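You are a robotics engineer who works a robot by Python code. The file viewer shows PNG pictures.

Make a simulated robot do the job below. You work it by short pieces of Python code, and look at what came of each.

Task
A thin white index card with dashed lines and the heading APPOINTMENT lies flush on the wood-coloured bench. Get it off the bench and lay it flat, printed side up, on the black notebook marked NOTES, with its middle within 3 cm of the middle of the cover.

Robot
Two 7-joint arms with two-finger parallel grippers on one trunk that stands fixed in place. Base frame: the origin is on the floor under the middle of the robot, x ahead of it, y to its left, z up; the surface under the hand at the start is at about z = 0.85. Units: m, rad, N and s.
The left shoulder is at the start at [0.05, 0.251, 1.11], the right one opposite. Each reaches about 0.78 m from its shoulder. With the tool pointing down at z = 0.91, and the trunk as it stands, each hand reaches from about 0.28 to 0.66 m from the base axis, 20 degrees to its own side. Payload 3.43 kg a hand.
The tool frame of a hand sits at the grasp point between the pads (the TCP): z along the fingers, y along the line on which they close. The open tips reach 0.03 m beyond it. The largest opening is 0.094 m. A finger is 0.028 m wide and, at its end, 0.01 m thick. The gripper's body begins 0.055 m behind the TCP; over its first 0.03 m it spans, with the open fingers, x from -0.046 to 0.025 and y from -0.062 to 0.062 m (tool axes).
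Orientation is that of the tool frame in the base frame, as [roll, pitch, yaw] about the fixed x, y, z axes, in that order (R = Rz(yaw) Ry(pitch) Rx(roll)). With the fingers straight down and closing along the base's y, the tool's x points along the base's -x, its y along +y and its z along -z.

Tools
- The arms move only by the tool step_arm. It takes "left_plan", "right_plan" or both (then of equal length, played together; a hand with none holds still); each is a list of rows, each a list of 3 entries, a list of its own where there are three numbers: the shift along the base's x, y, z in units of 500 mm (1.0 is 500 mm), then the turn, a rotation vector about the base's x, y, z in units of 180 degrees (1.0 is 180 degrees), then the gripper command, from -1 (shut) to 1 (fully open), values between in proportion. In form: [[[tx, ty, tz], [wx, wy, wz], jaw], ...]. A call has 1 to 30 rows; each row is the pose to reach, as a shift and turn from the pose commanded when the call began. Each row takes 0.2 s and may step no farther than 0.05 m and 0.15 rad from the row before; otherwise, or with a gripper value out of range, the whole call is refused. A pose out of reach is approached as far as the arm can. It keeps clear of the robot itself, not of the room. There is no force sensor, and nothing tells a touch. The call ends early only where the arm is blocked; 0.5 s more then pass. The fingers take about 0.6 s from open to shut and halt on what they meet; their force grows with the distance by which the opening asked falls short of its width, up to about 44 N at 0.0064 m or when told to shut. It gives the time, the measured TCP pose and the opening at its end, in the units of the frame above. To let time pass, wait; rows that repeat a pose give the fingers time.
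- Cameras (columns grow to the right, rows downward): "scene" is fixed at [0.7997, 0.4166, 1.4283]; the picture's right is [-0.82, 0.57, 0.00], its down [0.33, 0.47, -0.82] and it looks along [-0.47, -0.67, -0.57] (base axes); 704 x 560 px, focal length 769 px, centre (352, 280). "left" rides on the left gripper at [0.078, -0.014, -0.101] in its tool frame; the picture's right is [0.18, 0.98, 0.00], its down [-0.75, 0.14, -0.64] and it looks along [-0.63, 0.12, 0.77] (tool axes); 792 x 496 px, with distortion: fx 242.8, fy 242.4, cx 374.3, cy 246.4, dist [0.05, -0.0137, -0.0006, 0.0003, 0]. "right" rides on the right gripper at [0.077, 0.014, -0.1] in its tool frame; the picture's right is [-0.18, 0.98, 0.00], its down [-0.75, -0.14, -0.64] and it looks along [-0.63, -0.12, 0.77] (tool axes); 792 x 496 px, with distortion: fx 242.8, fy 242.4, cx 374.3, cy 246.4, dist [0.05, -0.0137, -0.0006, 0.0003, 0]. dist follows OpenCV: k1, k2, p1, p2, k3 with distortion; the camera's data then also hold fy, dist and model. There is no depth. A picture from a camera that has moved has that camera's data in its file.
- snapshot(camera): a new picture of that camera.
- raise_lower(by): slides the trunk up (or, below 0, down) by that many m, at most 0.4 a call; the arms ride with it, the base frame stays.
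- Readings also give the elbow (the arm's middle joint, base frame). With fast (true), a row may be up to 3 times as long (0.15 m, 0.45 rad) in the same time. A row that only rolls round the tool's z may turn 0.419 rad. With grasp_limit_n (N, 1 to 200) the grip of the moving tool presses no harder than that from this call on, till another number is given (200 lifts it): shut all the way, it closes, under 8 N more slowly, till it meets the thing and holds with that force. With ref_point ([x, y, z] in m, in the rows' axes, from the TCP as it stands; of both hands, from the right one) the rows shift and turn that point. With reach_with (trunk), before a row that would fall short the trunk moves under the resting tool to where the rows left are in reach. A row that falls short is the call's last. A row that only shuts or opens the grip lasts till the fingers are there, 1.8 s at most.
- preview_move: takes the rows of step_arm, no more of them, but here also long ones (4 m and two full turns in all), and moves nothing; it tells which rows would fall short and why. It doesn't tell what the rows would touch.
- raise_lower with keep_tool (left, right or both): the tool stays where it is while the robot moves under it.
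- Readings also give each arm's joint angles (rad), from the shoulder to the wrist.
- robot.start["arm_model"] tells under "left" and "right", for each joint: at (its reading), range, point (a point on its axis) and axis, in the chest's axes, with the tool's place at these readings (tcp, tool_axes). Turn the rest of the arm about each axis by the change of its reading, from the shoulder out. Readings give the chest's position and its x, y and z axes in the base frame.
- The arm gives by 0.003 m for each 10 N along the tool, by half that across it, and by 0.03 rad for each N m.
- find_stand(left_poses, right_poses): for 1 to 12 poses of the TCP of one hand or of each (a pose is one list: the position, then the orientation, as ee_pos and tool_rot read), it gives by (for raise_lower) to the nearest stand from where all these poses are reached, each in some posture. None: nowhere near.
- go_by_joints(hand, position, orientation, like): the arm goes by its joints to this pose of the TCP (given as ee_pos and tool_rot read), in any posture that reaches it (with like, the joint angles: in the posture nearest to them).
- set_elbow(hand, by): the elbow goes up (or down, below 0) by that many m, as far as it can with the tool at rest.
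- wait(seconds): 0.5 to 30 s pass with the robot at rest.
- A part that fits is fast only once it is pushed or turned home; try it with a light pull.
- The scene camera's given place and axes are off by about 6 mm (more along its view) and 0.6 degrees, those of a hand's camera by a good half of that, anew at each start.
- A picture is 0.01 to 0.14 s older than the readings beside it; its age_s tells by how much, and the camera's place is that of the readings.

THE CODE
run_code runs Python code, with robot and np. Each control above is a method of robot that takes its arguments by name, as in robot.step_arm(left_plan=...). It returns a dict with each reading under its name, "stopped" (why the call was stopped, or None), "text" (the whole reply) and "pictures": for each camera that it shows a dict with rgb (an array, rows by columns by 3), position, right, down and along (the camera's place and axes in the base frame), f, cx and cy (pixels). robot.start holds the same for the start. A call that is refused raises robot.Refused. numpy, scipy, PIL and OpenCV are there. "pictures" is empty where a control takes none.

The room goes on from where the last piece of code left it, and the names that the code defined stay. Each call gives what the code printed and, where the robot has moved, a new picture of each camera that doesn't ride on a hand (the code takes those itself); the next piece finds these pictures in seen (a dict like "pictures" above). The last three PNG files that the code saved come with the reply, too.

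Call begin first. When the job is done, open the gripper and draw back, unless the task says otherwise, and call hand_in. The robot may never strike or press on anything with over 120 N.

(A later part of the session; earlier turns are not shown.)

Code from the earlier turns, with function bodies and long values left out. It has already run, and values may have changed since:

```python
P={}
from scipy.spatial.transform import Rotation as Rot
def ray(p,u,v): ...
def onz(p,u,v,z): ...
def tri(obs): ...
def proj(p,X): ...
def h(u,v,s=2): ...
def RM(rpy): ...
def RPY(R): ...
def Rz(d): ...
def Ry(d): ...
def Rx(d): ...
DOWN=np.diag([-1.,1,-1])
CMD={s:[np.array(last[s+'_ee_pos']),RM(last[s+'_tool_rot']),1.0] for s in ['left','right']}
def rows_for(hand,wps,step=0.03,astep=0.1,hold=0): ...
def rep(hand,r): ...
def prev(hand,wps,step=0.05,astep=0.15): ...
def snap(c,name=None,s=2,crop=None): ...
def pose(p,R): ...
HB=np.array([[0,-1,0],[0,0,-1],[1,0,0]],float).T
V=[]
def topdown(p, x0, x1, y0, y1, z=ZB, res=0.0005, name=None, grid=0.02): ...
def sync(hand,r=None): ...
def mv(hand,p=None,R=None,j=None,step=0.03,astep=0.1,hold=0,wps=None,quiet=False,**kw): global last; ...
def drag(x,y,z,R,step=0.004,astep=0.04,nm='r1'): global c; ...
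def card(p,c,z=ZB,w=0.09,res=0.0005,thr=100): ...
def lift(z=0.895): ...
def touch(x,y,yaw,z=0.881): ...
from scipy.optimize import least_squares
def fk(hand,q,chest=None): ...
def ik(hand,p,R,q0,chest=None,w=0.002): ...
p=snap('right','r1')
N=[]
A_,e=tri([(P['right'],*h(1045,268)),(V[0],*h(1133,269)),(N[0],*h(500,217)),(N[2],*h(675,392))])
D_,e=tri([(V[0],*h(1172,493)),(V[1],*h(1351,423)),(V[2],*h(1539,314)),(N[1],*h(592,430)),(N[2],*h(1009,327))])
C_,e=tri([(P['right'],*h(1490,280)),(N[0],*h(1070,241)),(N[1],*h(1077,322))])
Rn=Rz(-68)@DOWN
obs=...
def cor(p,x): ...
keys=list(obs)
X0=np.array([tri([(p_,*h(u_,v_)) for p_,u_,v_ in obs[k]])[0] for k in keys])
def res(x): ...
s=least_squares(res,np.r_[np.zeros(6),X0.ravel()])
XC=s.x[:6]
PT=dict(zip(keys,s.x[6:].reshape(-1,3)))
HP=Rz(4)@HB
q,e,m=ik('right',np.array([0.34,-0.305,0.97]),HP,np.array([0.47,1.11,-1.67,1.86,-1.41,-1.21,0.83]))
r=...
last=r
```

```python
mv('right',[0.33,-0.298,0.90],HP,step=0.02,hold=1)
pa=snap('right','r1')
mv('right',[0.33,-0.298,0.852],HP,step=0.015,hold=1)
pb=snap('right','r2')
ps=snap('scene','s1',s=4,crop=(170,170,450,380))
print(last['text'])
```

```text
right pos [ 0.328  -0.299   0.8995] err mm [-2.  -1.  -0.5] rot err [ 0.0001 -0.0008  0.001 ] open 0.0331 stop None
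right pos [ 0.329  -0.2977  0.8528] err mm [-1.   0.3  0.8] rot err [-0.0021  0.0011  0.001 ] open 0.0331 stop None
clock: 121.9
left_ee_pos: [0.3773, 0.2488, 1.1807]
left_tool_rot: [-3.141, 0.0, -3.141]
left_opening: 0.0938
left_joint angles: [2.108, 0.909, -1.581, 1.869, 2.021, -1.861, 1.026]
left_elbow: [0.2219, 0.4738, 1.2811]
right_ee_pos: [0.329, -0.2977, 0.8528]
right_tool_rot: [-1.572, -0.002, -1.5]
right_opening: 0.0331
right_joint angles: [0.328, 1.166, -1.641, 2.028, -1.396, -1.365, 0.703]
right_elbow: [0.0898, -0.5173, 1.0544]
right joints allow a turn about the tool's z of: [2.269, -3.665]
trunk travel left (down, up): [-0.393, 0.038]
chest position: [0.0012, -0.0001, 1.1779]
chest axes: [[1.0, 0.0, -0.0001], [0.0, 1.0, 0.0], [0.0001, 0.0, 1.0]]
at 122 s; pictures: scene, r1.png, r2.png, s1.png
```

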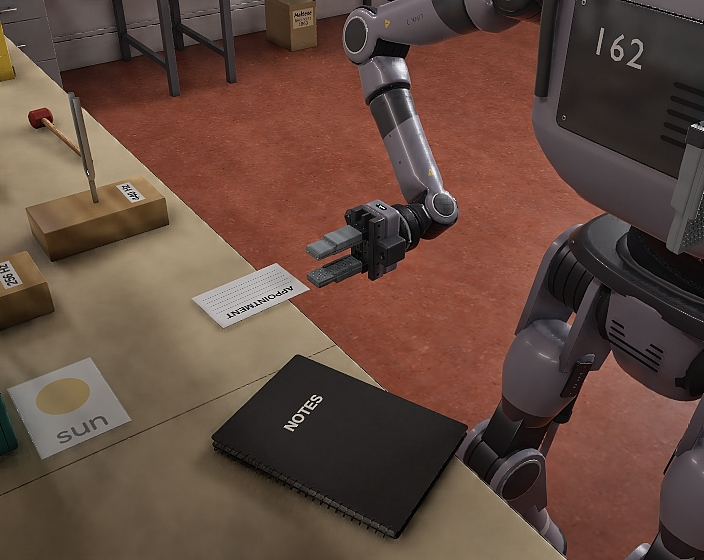

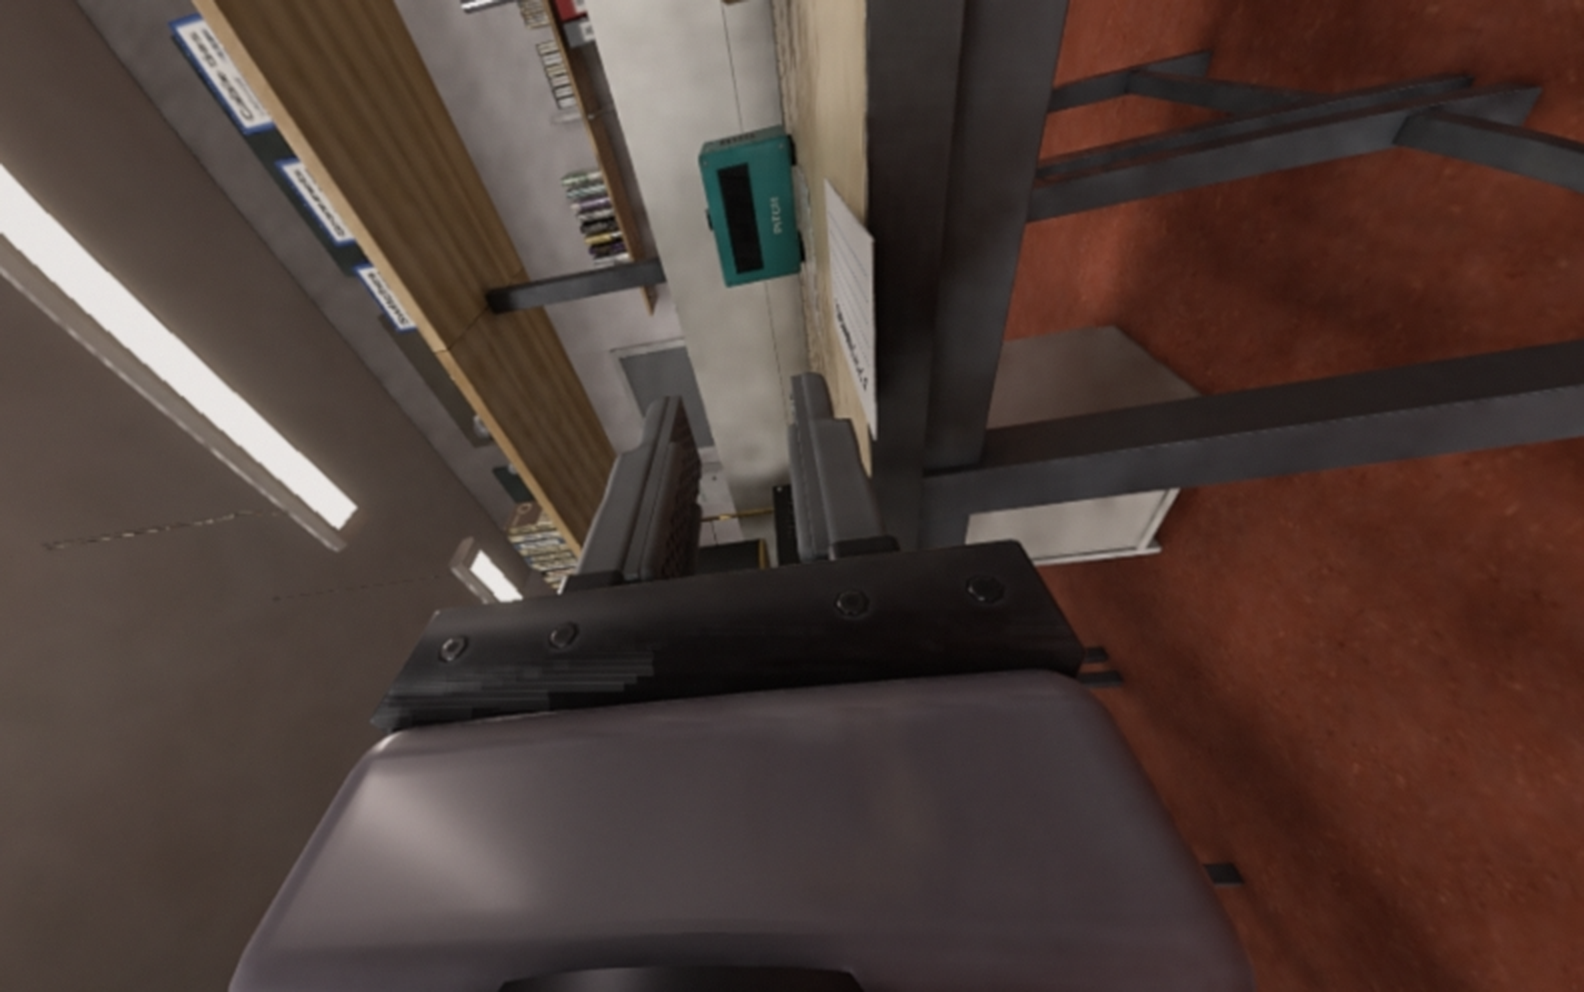

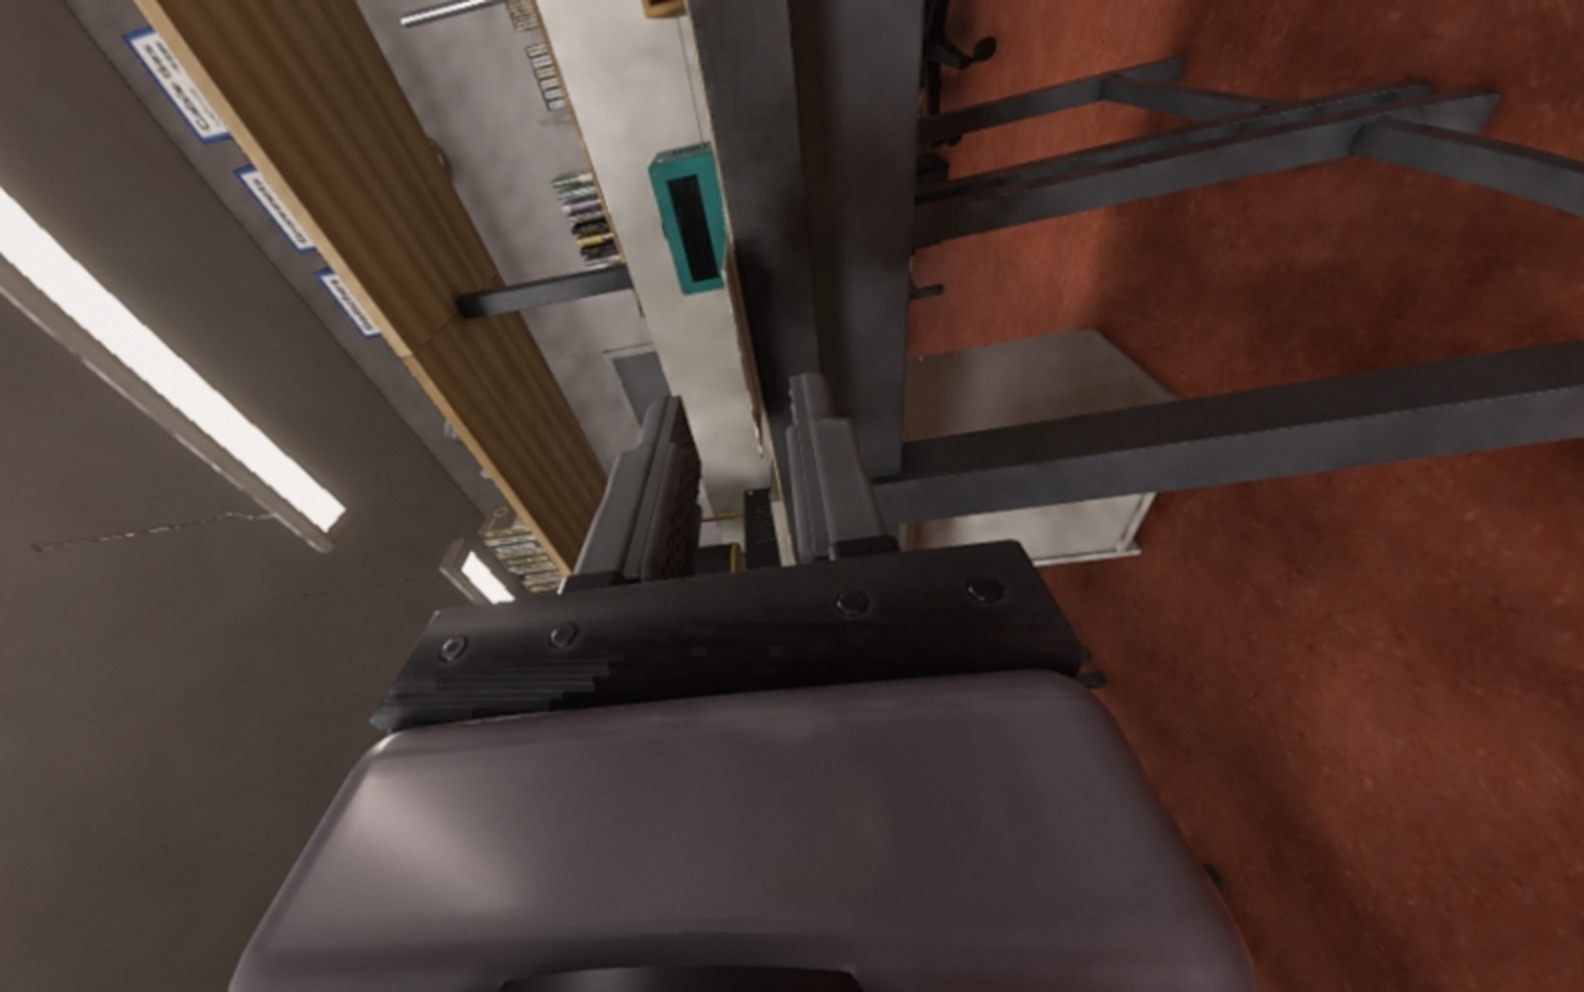

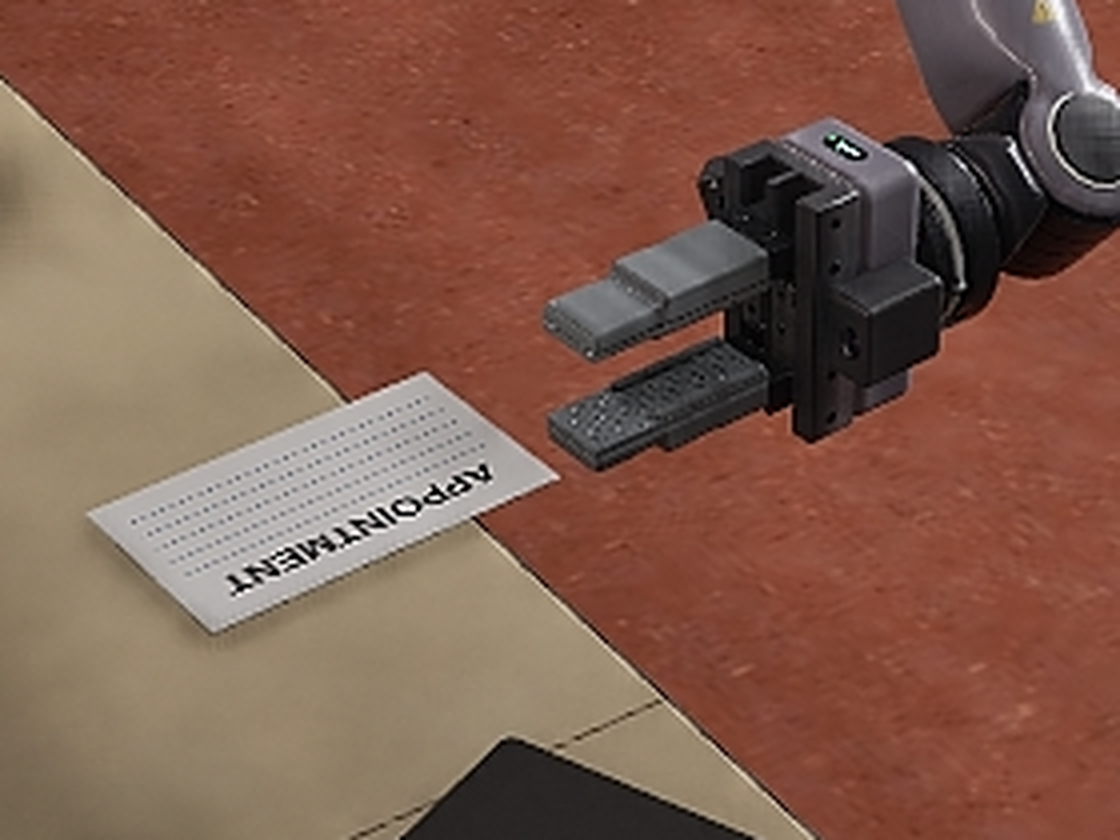

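```python
print(tri([(pa,*h(873,240)),(pb,*h(724,277))]),tri([(pa,*h(875,437)),(pb,*h(760,456))]))
def toolpt(p,r,u,v,xt=0.014,hand='right'):
    Rt=RM(r[hand+'_tool_rot']);pt=np.array(r[hand+'_ee_pos'])
    o,d=ray(p,*h(u,v));o=Rt.T@(o-pt);d=Rt.T@d
    return o+d*(xt-o[0])/d[0]
print(toolpt(pb,last,681,397),toolpt(pb,last,790,377))
mv('right',[0.365,-0.296,0.853],HP,step=0.008,hold=1)
pc=snap('right','r2',s=5,crop=(290,60,470,300))
ps=snap('scene','s1',s=4,crop=(170,170,450,380))
```

```text
(array([ 0.4022, -0.3236,  0.8554]), array([0.0008, 0.0008])) (array([ 0.3965, -0.2494,  0.856 ]), array([0., 0.]))
[ 0.014  -0.017   0.0242] [0.014  0.0143 0.0249]
right pos [ 0.3649 -0.2966  0.8533] err mm [-0.1 -0.6  0.3] rot err [-0.0003  0.0042 -0.    ] open 0.0331 stop None
at 123 s; pictures: scene, r2.png, s1.png
```

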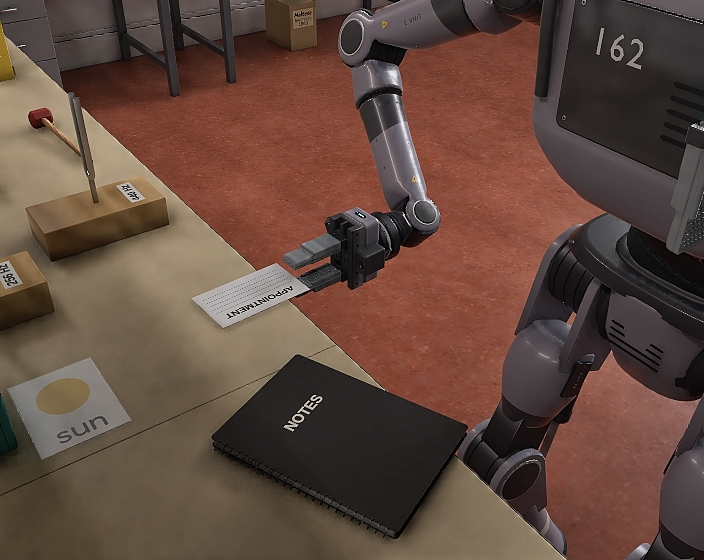

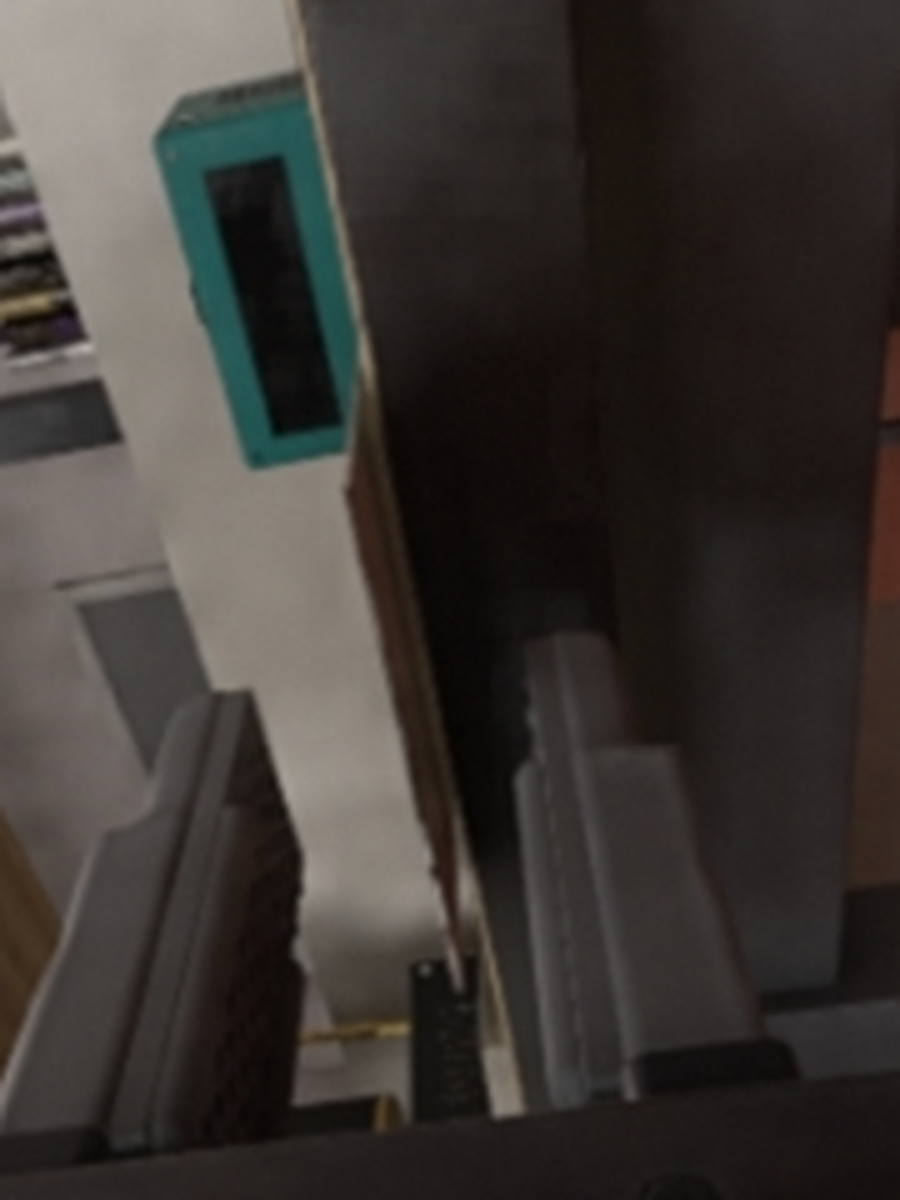

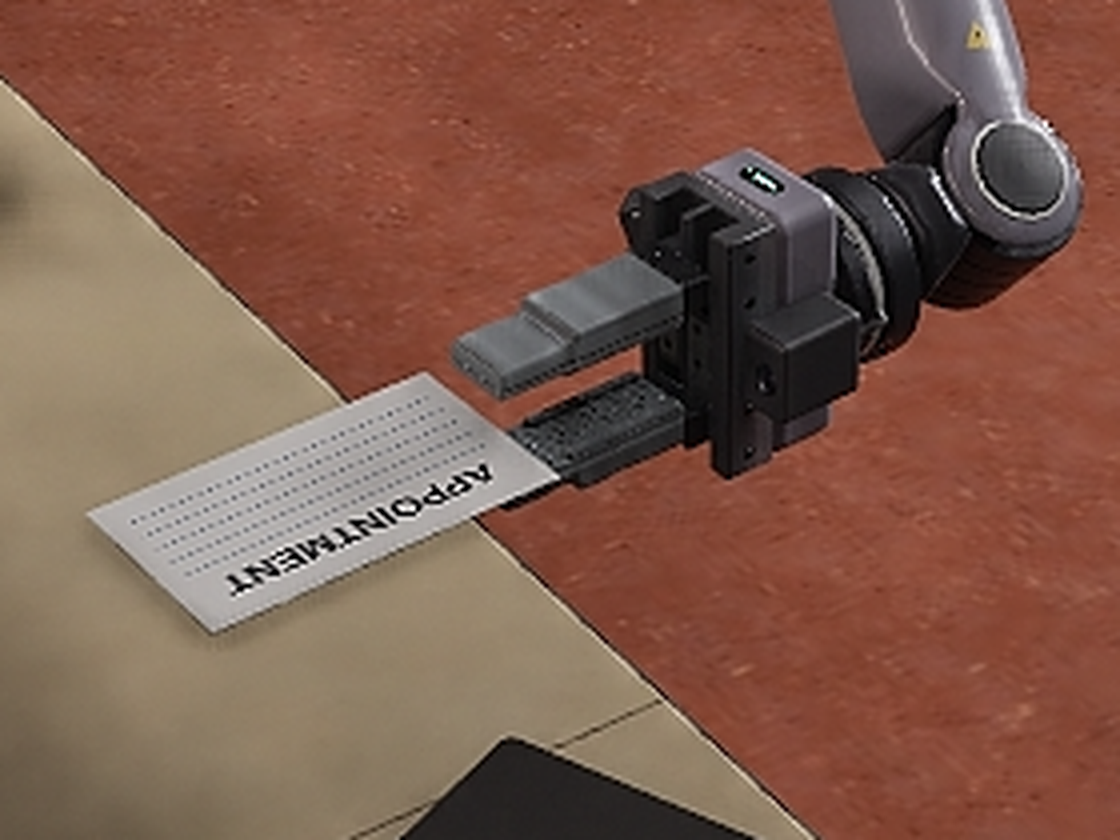

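```python
def sc(u,v,z,s=4,o=(170,170)): 
    a,b=h(u,v,s); return onz(ps,a+o[0],b+o[1],z)
zt=last['right_ee_pos'][2]
k=[sc(428,371,.852),sc(560,478,.852)];f=[sc(452,364,zt+0.017),sc(499,401,zt+0.017)]
print('card near corners',k,'mid',np.mean(k,0)); print('upper tip lower corners',f,'mid',np.mean(f,0))
print('lower tip',sc(503,511,zt-0.026))
print('bench edge',sc(345,402,.8515),sc(478,520,.8515))
print('true tip',np.array(last['right_ee_pos'])+RM(last['right_tool_rot'])@[0,0,0.03])
```

```text
card near corners [array([ 0.3853, -0.3556,  0.852 ]), array([ 0.3821, -0.2771,  0.852 ])] mid [ 0.3837 -0.3164  0.852 ]
upper tip lower corners [array([ 0.3899, -0.3302,  0.8703]), array([ 0.3885, -0.3027,  0.8703])] mid [ 0.3892 -0.3164  0.8703]
lower tip [ 0.3897 -0.3018  0.8273]
bench edge [ 0.4172 -0.3559  0.8515] [ 0.4153 -0.2732  0.8515]
true tip [ 0.3948 -0.2945  0.8532]
at 123 s; pictures: none, as the robot has not moved
```

```python
mv('right',[0.381,-0.295,0.8538],HP,step=0.005,hold=1)
mv('right',j=-0.75,hold=3)
pc=snap('right','r1',s=5,crop=(290,60,470,300))
mv('right',j=-0.92,hold=3)
mv('right',j=-1,hold=5,grasp_limit_n=15)
pd=snap('right','r2',s=5,crop=(290,60,470,300))
ps=snap('scene','s1',s=4,crop=(170,170,450,380))
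```

```text
right pos [ 0.3797 -0.2947  0.8541] err mm [-1.3  0.3  0.3] rot err [ 0.0017  0.0043 -0.    ] open 0.0331 stop None
right pos [ 0.3799 -0.2946  0.8542] err mm [-1.1  0.4  0.4] rot err [ 0.0017  0.0043 -0.    ] open 0.0118 stop None
right pos [ 0.3799 -0.2946  0.8542] err mm [-1.1  0.4  0.4] rot err [ 0.0017  0.0043 -0.    ] open 0.004 stop None
right pos [ 0.3799 -0.2946  0.8541] err mm [-1.1  0.4  0.3] rot err [ 0.0017  0.0043 -0.    ] open 0.0013 stop None
at 130 s; pictures: scene, r1.png, r2.png, s1.png
```

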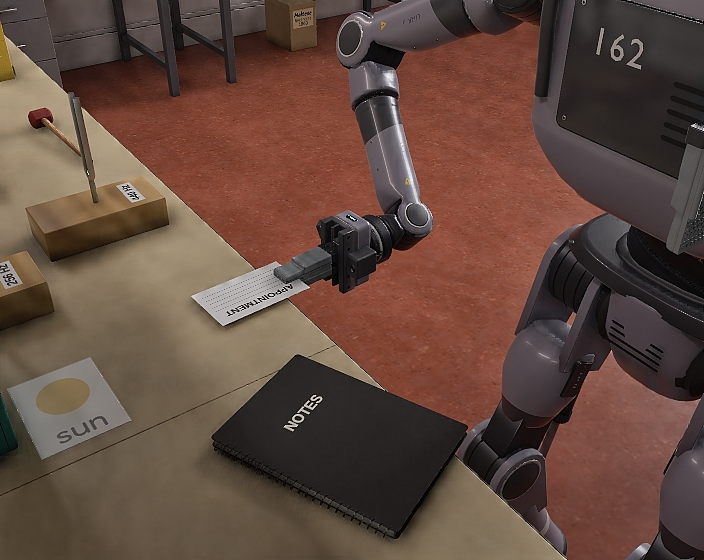

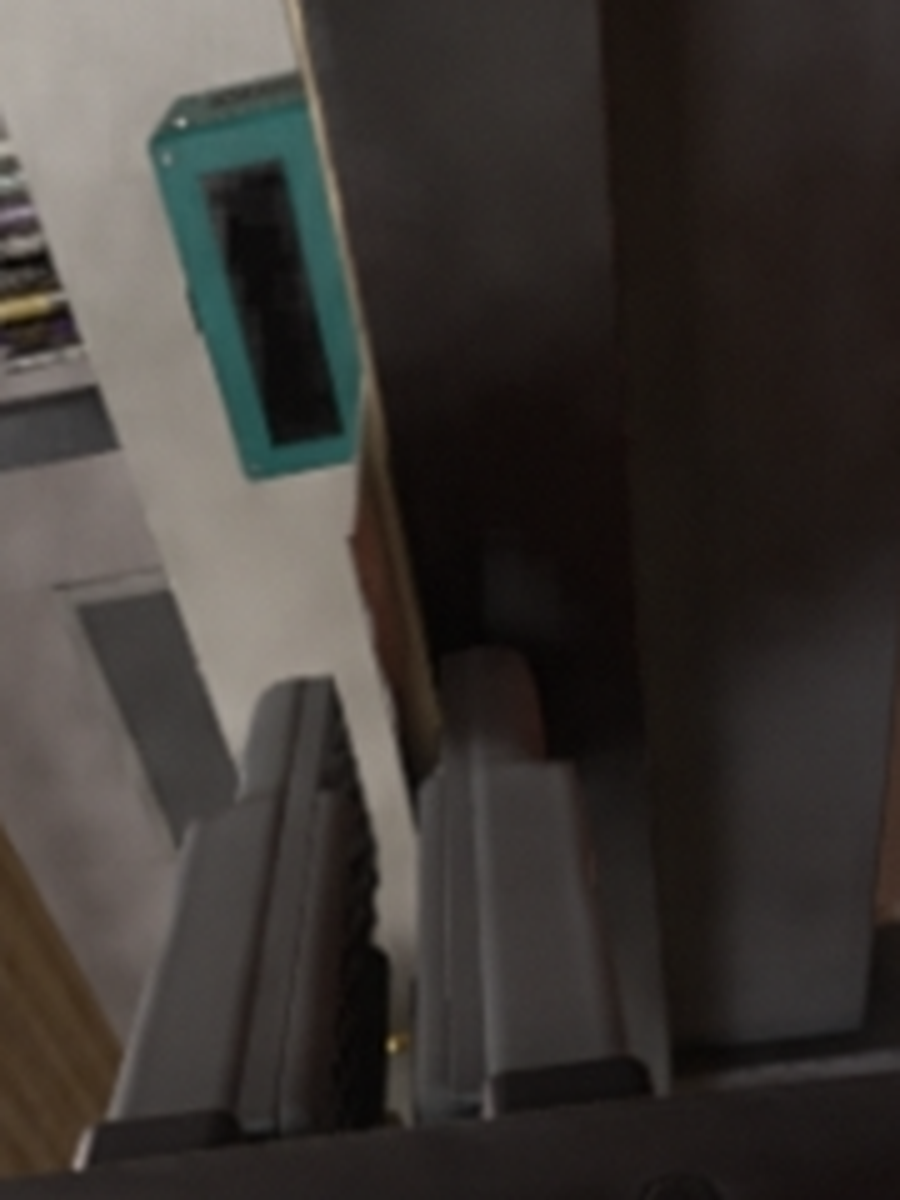

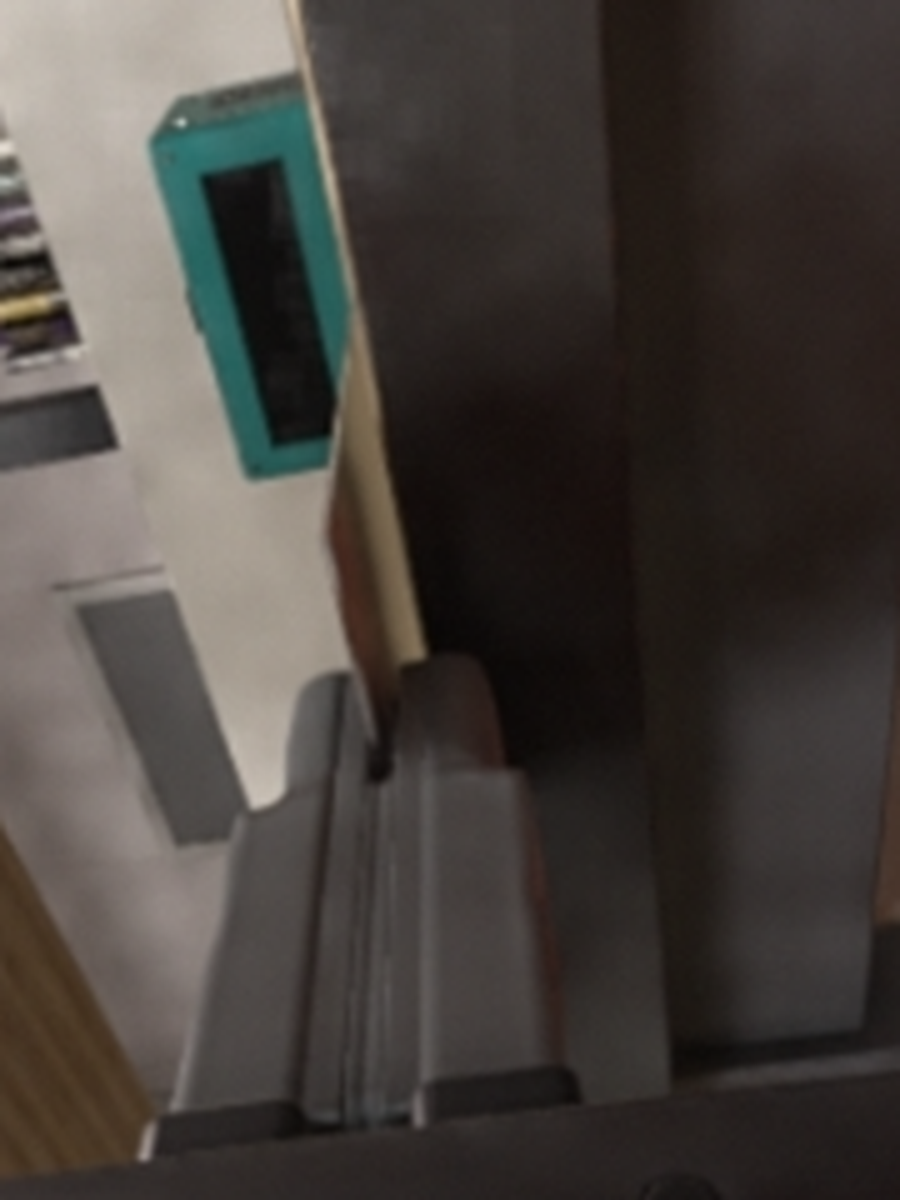

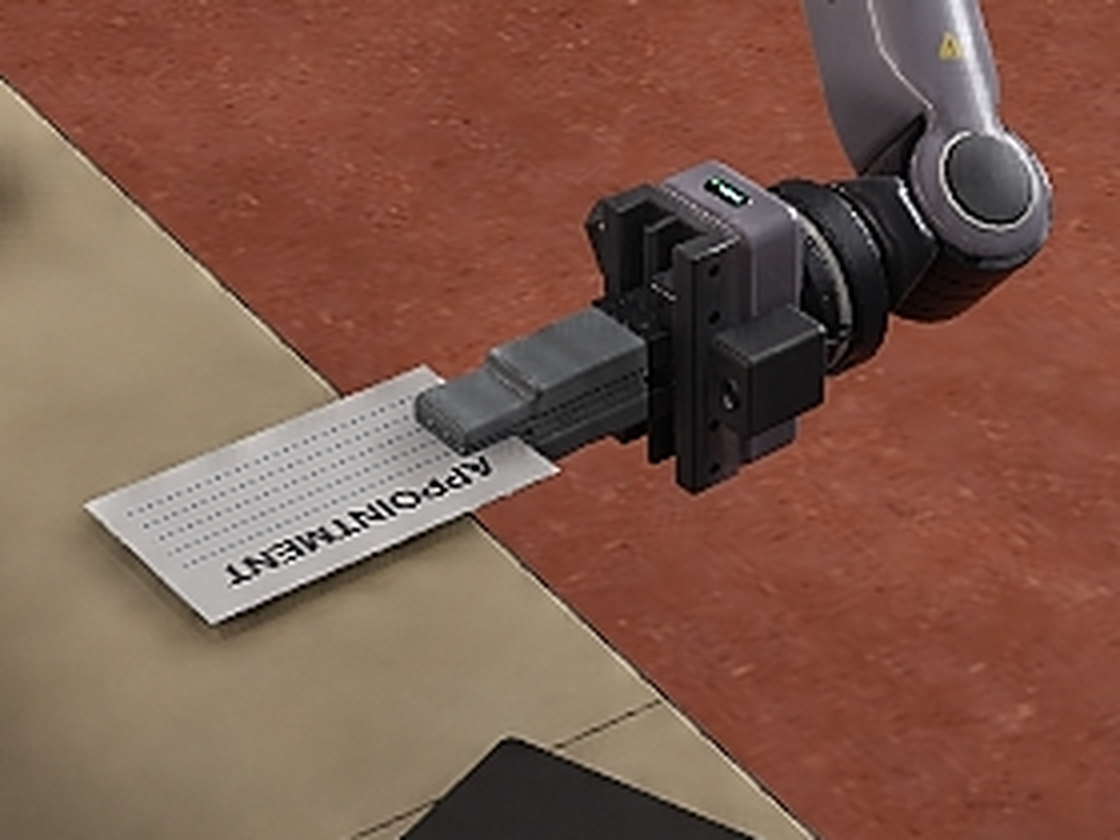

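```python
mv('right',[0.381,-0.295,0.893],HP,step=0.008,hold=1)
mv('right',[0.41,-0.28,0.893],HP,step=0.01,hold=1)
pd=snap('right','r2',s=5,crop=(290,20,470,260))
ps=snap('scene','s1',s=4,crop=(150,170,430,380))
HN=Rz(23.5)@HB
prev('right',[([0.41,-0.20,0.893],Rz(12)@HB,None),([0.398,-0.072,0.893],HN,None),([0.398,-0.072,0.866],HN,None),([0.36,-0.089,0.866],HN,None)])
```

```text
right pos [ 0.3804 -0.2956  0.8936] err mm [-0.6 -0.6  0.6] rot err [ 0.0008  0.0033 -0.    ] open 0.0013 stop None
right pos [ 0.4102 -0.2787  0.8944] err mm [0.2 1.3 1.4] rot err [0.0028 0.0034 0.002 ] open 0.0013 stop None
every row is in reach
at 132 s; pictures: scene, r2.png, s1.png
```

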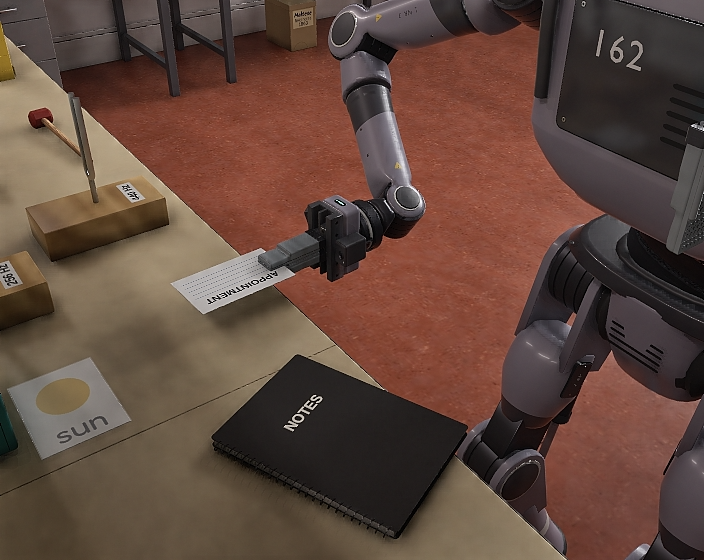

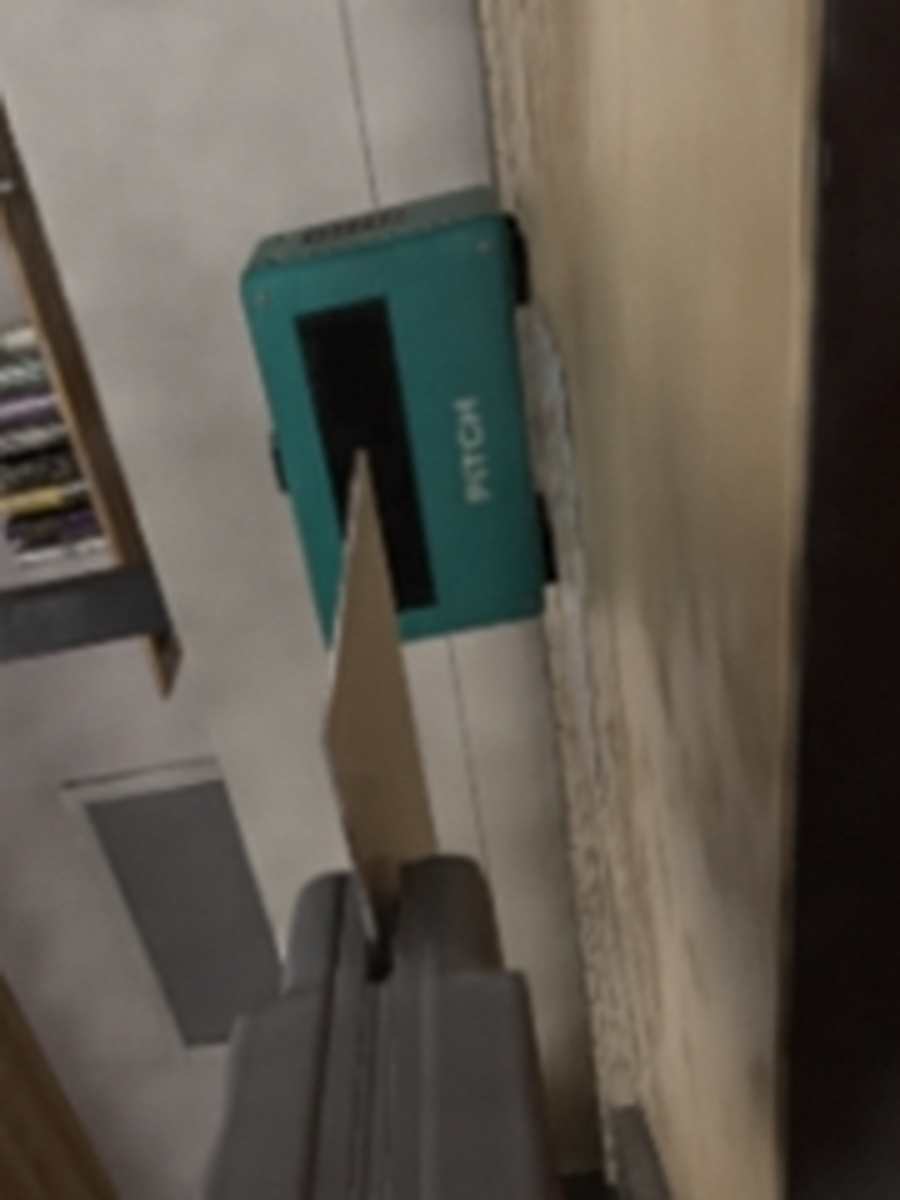

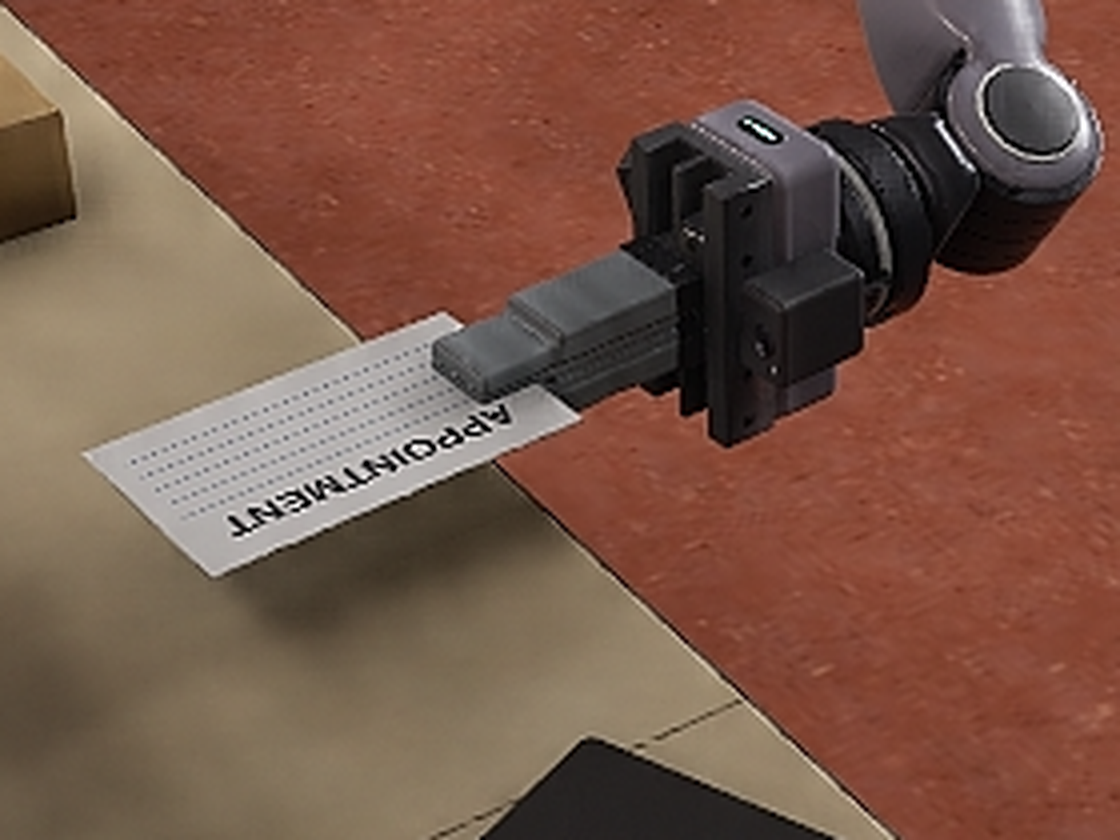

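```python
HN=Rz(19)@HB
zN=HN[:,2]
tip=np.array([0.417,-0.047,0.893])
mv('right',wps=[([0.41,-0.17,0.895],Rz(12)@HB,None),(tip-0.03*zN,HN,None)],step=0.015,hold=1)
print(last['right_joint angles'],last['right_elbow'])
mv('left',[0.45,-0.02,1.06],DOWN,step=0.03,hold=1)
pl=snap('left','l1')
ps=snap('scene','s1',s=3,crop=(180,260,560,560))
topdown(pl,0.35,0.63,-0.20,0.14,z=0.8635,name='t1',res=0.0004);
```

```text
right pos [ 0.3883 -0.0576  0.8926] err mm [-0.3344 -0.833  -0.4   ] rot err [-0.0007 -0.0011  0.0002] open 0.0013 stop None
[0.546, 0.59, -1.613, 1.995, -1.108, -1.19, 0.175] [0.1847, -0.4014, 0.9536]
left pos [ 0.4508 -0.02    1.0601] err mm [0.8 0.  0.1] rot err [-0.0006 -0.      0.0026] open 0.0938 stop None
at 139 s; pictures: scene, l1.png, s1.png, t1.png
```

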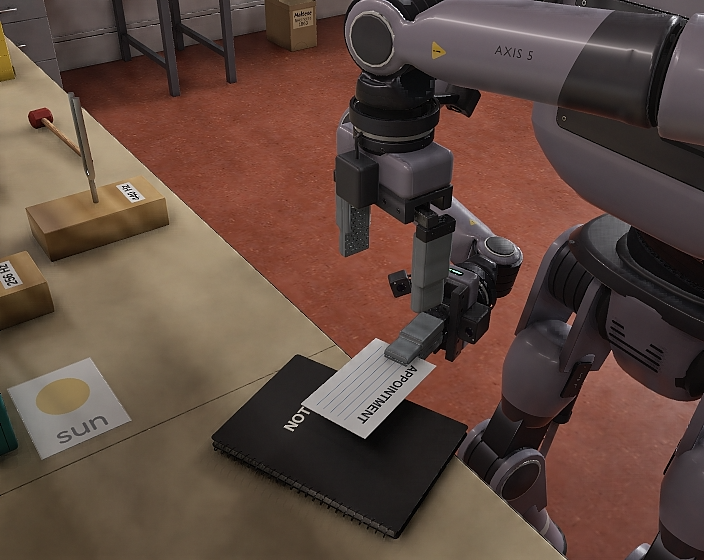

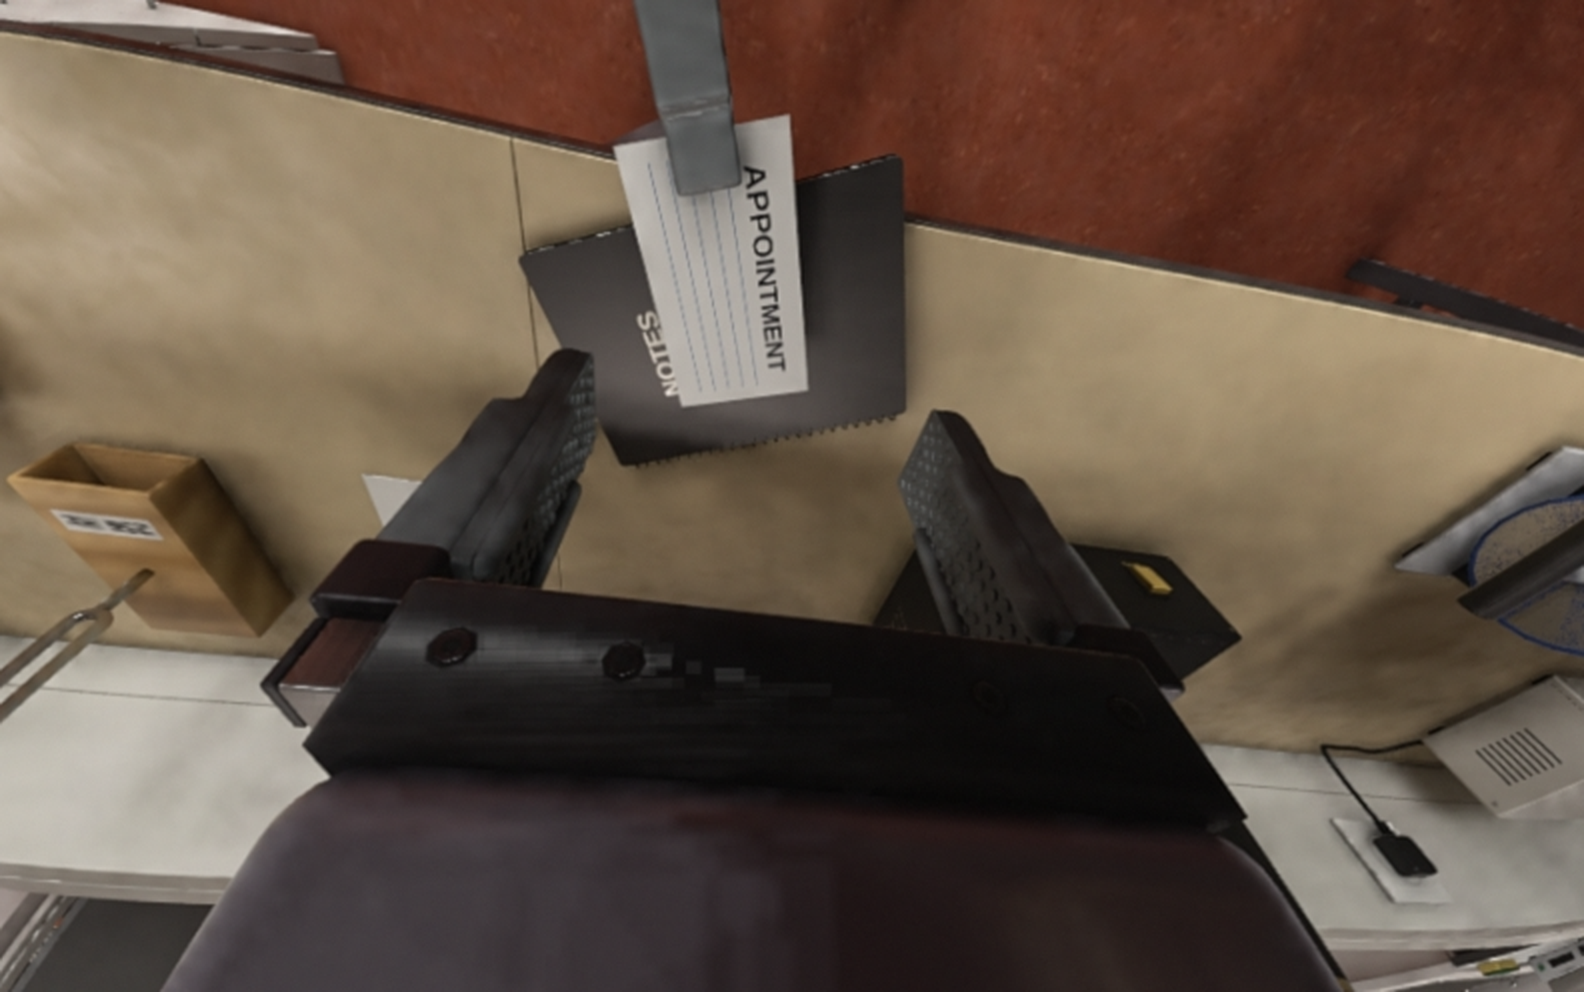

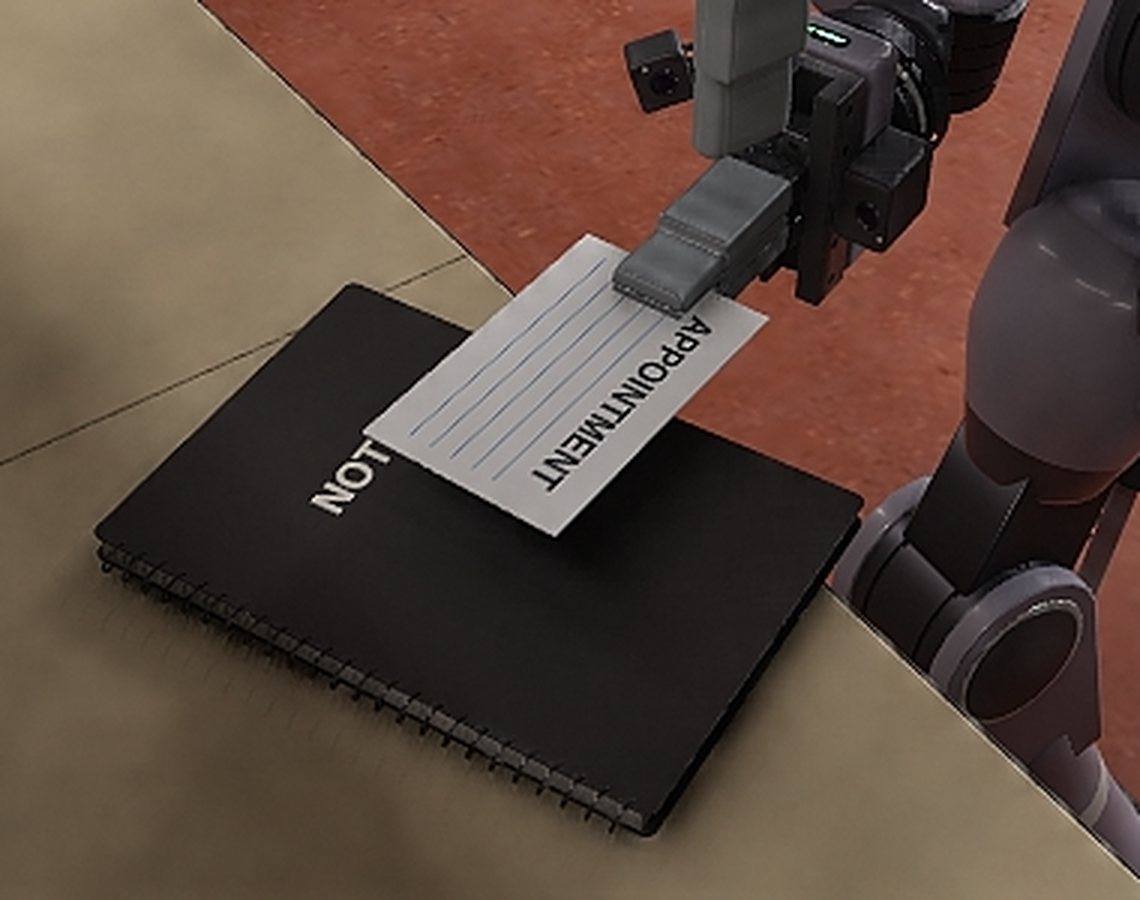

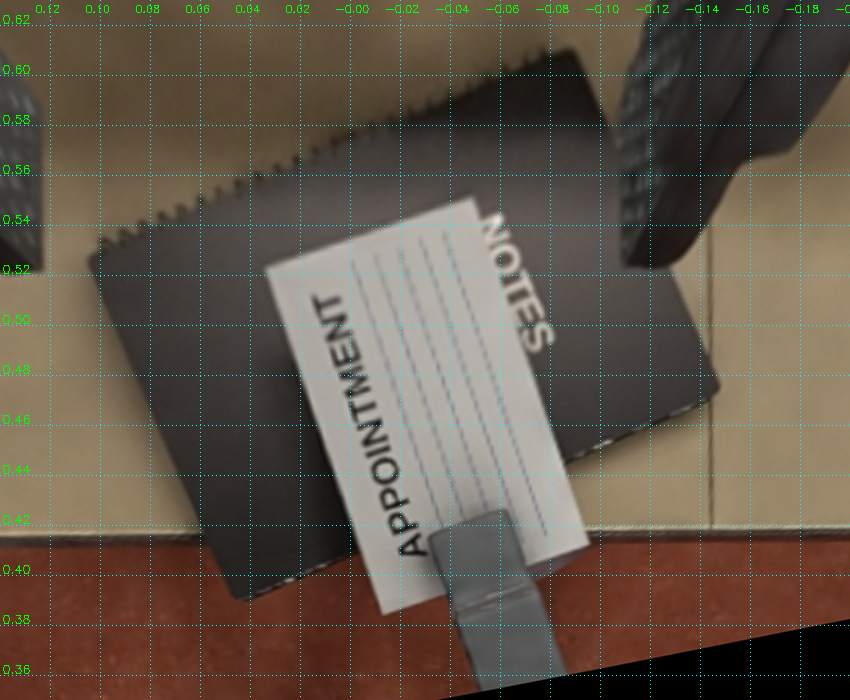

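```python
ZN=0.8635
def td(u,v): return np.array([0.63-v*0.0004,0.14-u*0.0004])
NB=np.array([td(722,392),td(572,44),td(85,257),td(236,604)]) # A,D,C,B in the left camera's frame
print(NB,NB.mean(0),np.linalg.norm(NB-np.roll(NB,1,0),axis=1))
NC=NB.mean(0); un=((NB[1]-NB[0])+(NB[2]-NB[3]));un/=np.linalg.norm(un); vn=np.array([-un[1],un[0]])
print('angle',np.degrees(np.arctan2(un[1],un[0])))
def nbf(X): return np.array([(X[:2]-NC)@un,(X[:2]-NC)@vn])*1e3
zc=0.8926
K=[onz(pl,*h(*q),zc) for q in [(614,146),(789,115),(808,390),(682,407)]]
print(np.array(K),nbf(np.mean(K,0)),[nbf(k) for k in K])
T=[onz(pl,*h(*q),zc+0.008) for q in [(679,196),(741,186)]]
print('tips',T,[nbf(t) for t in T])
print('bench edge',[onz(pl,*h(*q),0.8515)[:2] for q in [(512,137),(610,155),(910,219)]])
```

```text
[[ 0.4732 -0.1488]
 [ 0.6124 -0.0888]
 [ 0.5272  0.106 ]
 [ 0.3884  0.0456]] [ 0.5003 -0.0215] [0.2121 0.1516 0.2126 0.1514]
angle 23.417123980506805
[[ 0.4086 -0.0892  0.8926]
 [ 0.3836 -0.015   0.8926]
 [ 0.5084  0.0277  0.8926]
 [ 0.5344 -0.0471  0.8926]] [-41.877    7.9001] [array([-111.0415,  -25.6683]), array([-104.5532,   52.343 ]), array([26.9517, 41.9726]), array([ 21.135 , -37.0469])]
tips [array([ 0.4205, -0.0584,  0.9006]), array([ 0.4113, -0.0311,  0.9006])] [array([-87.9128,  -2.1044]), array([-85.4254,  26.5753])]
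bench edge [array([ 0.4203, -0.1481]), array([ 0.418 , -0.0995]), array([0.4166, 0.0653])]
at 139 s; pictures: none, as the robot has not moved
```

```python
pN=tip-0.032*zN
mv('right',[pN[0],pN[1],0.872],HN,step=0.006,hold=1)
pd=snap('right','r1',s=5,crop=(290,20,470,260))
mv('right',[pN[0],pN[1],0.8665],HN,step=0.002,hold=1)
pd=snap('right','r2',s=5,crop=(290,20,470,260))
ps=snap('scene','s1',s=3,crop=(180,260,560,560))
```

```text
right pos [ 0.3848 -0.0565  0.8726] err mm [-1.9434  0.9182  0.6   ] rot err [-0.0007 -0.0011  0.0002] open 0.0013 stop None
right pos [ 0.3868 -0.0583  0.8647] err mm [ 0.0566 -0.8818 -1.8   ] rot err [-0.0007 -0.0011  0.0002] open 0.0013 stop None
at 141 s; pictures: scene, r1.png, r2.png, s1.png
```

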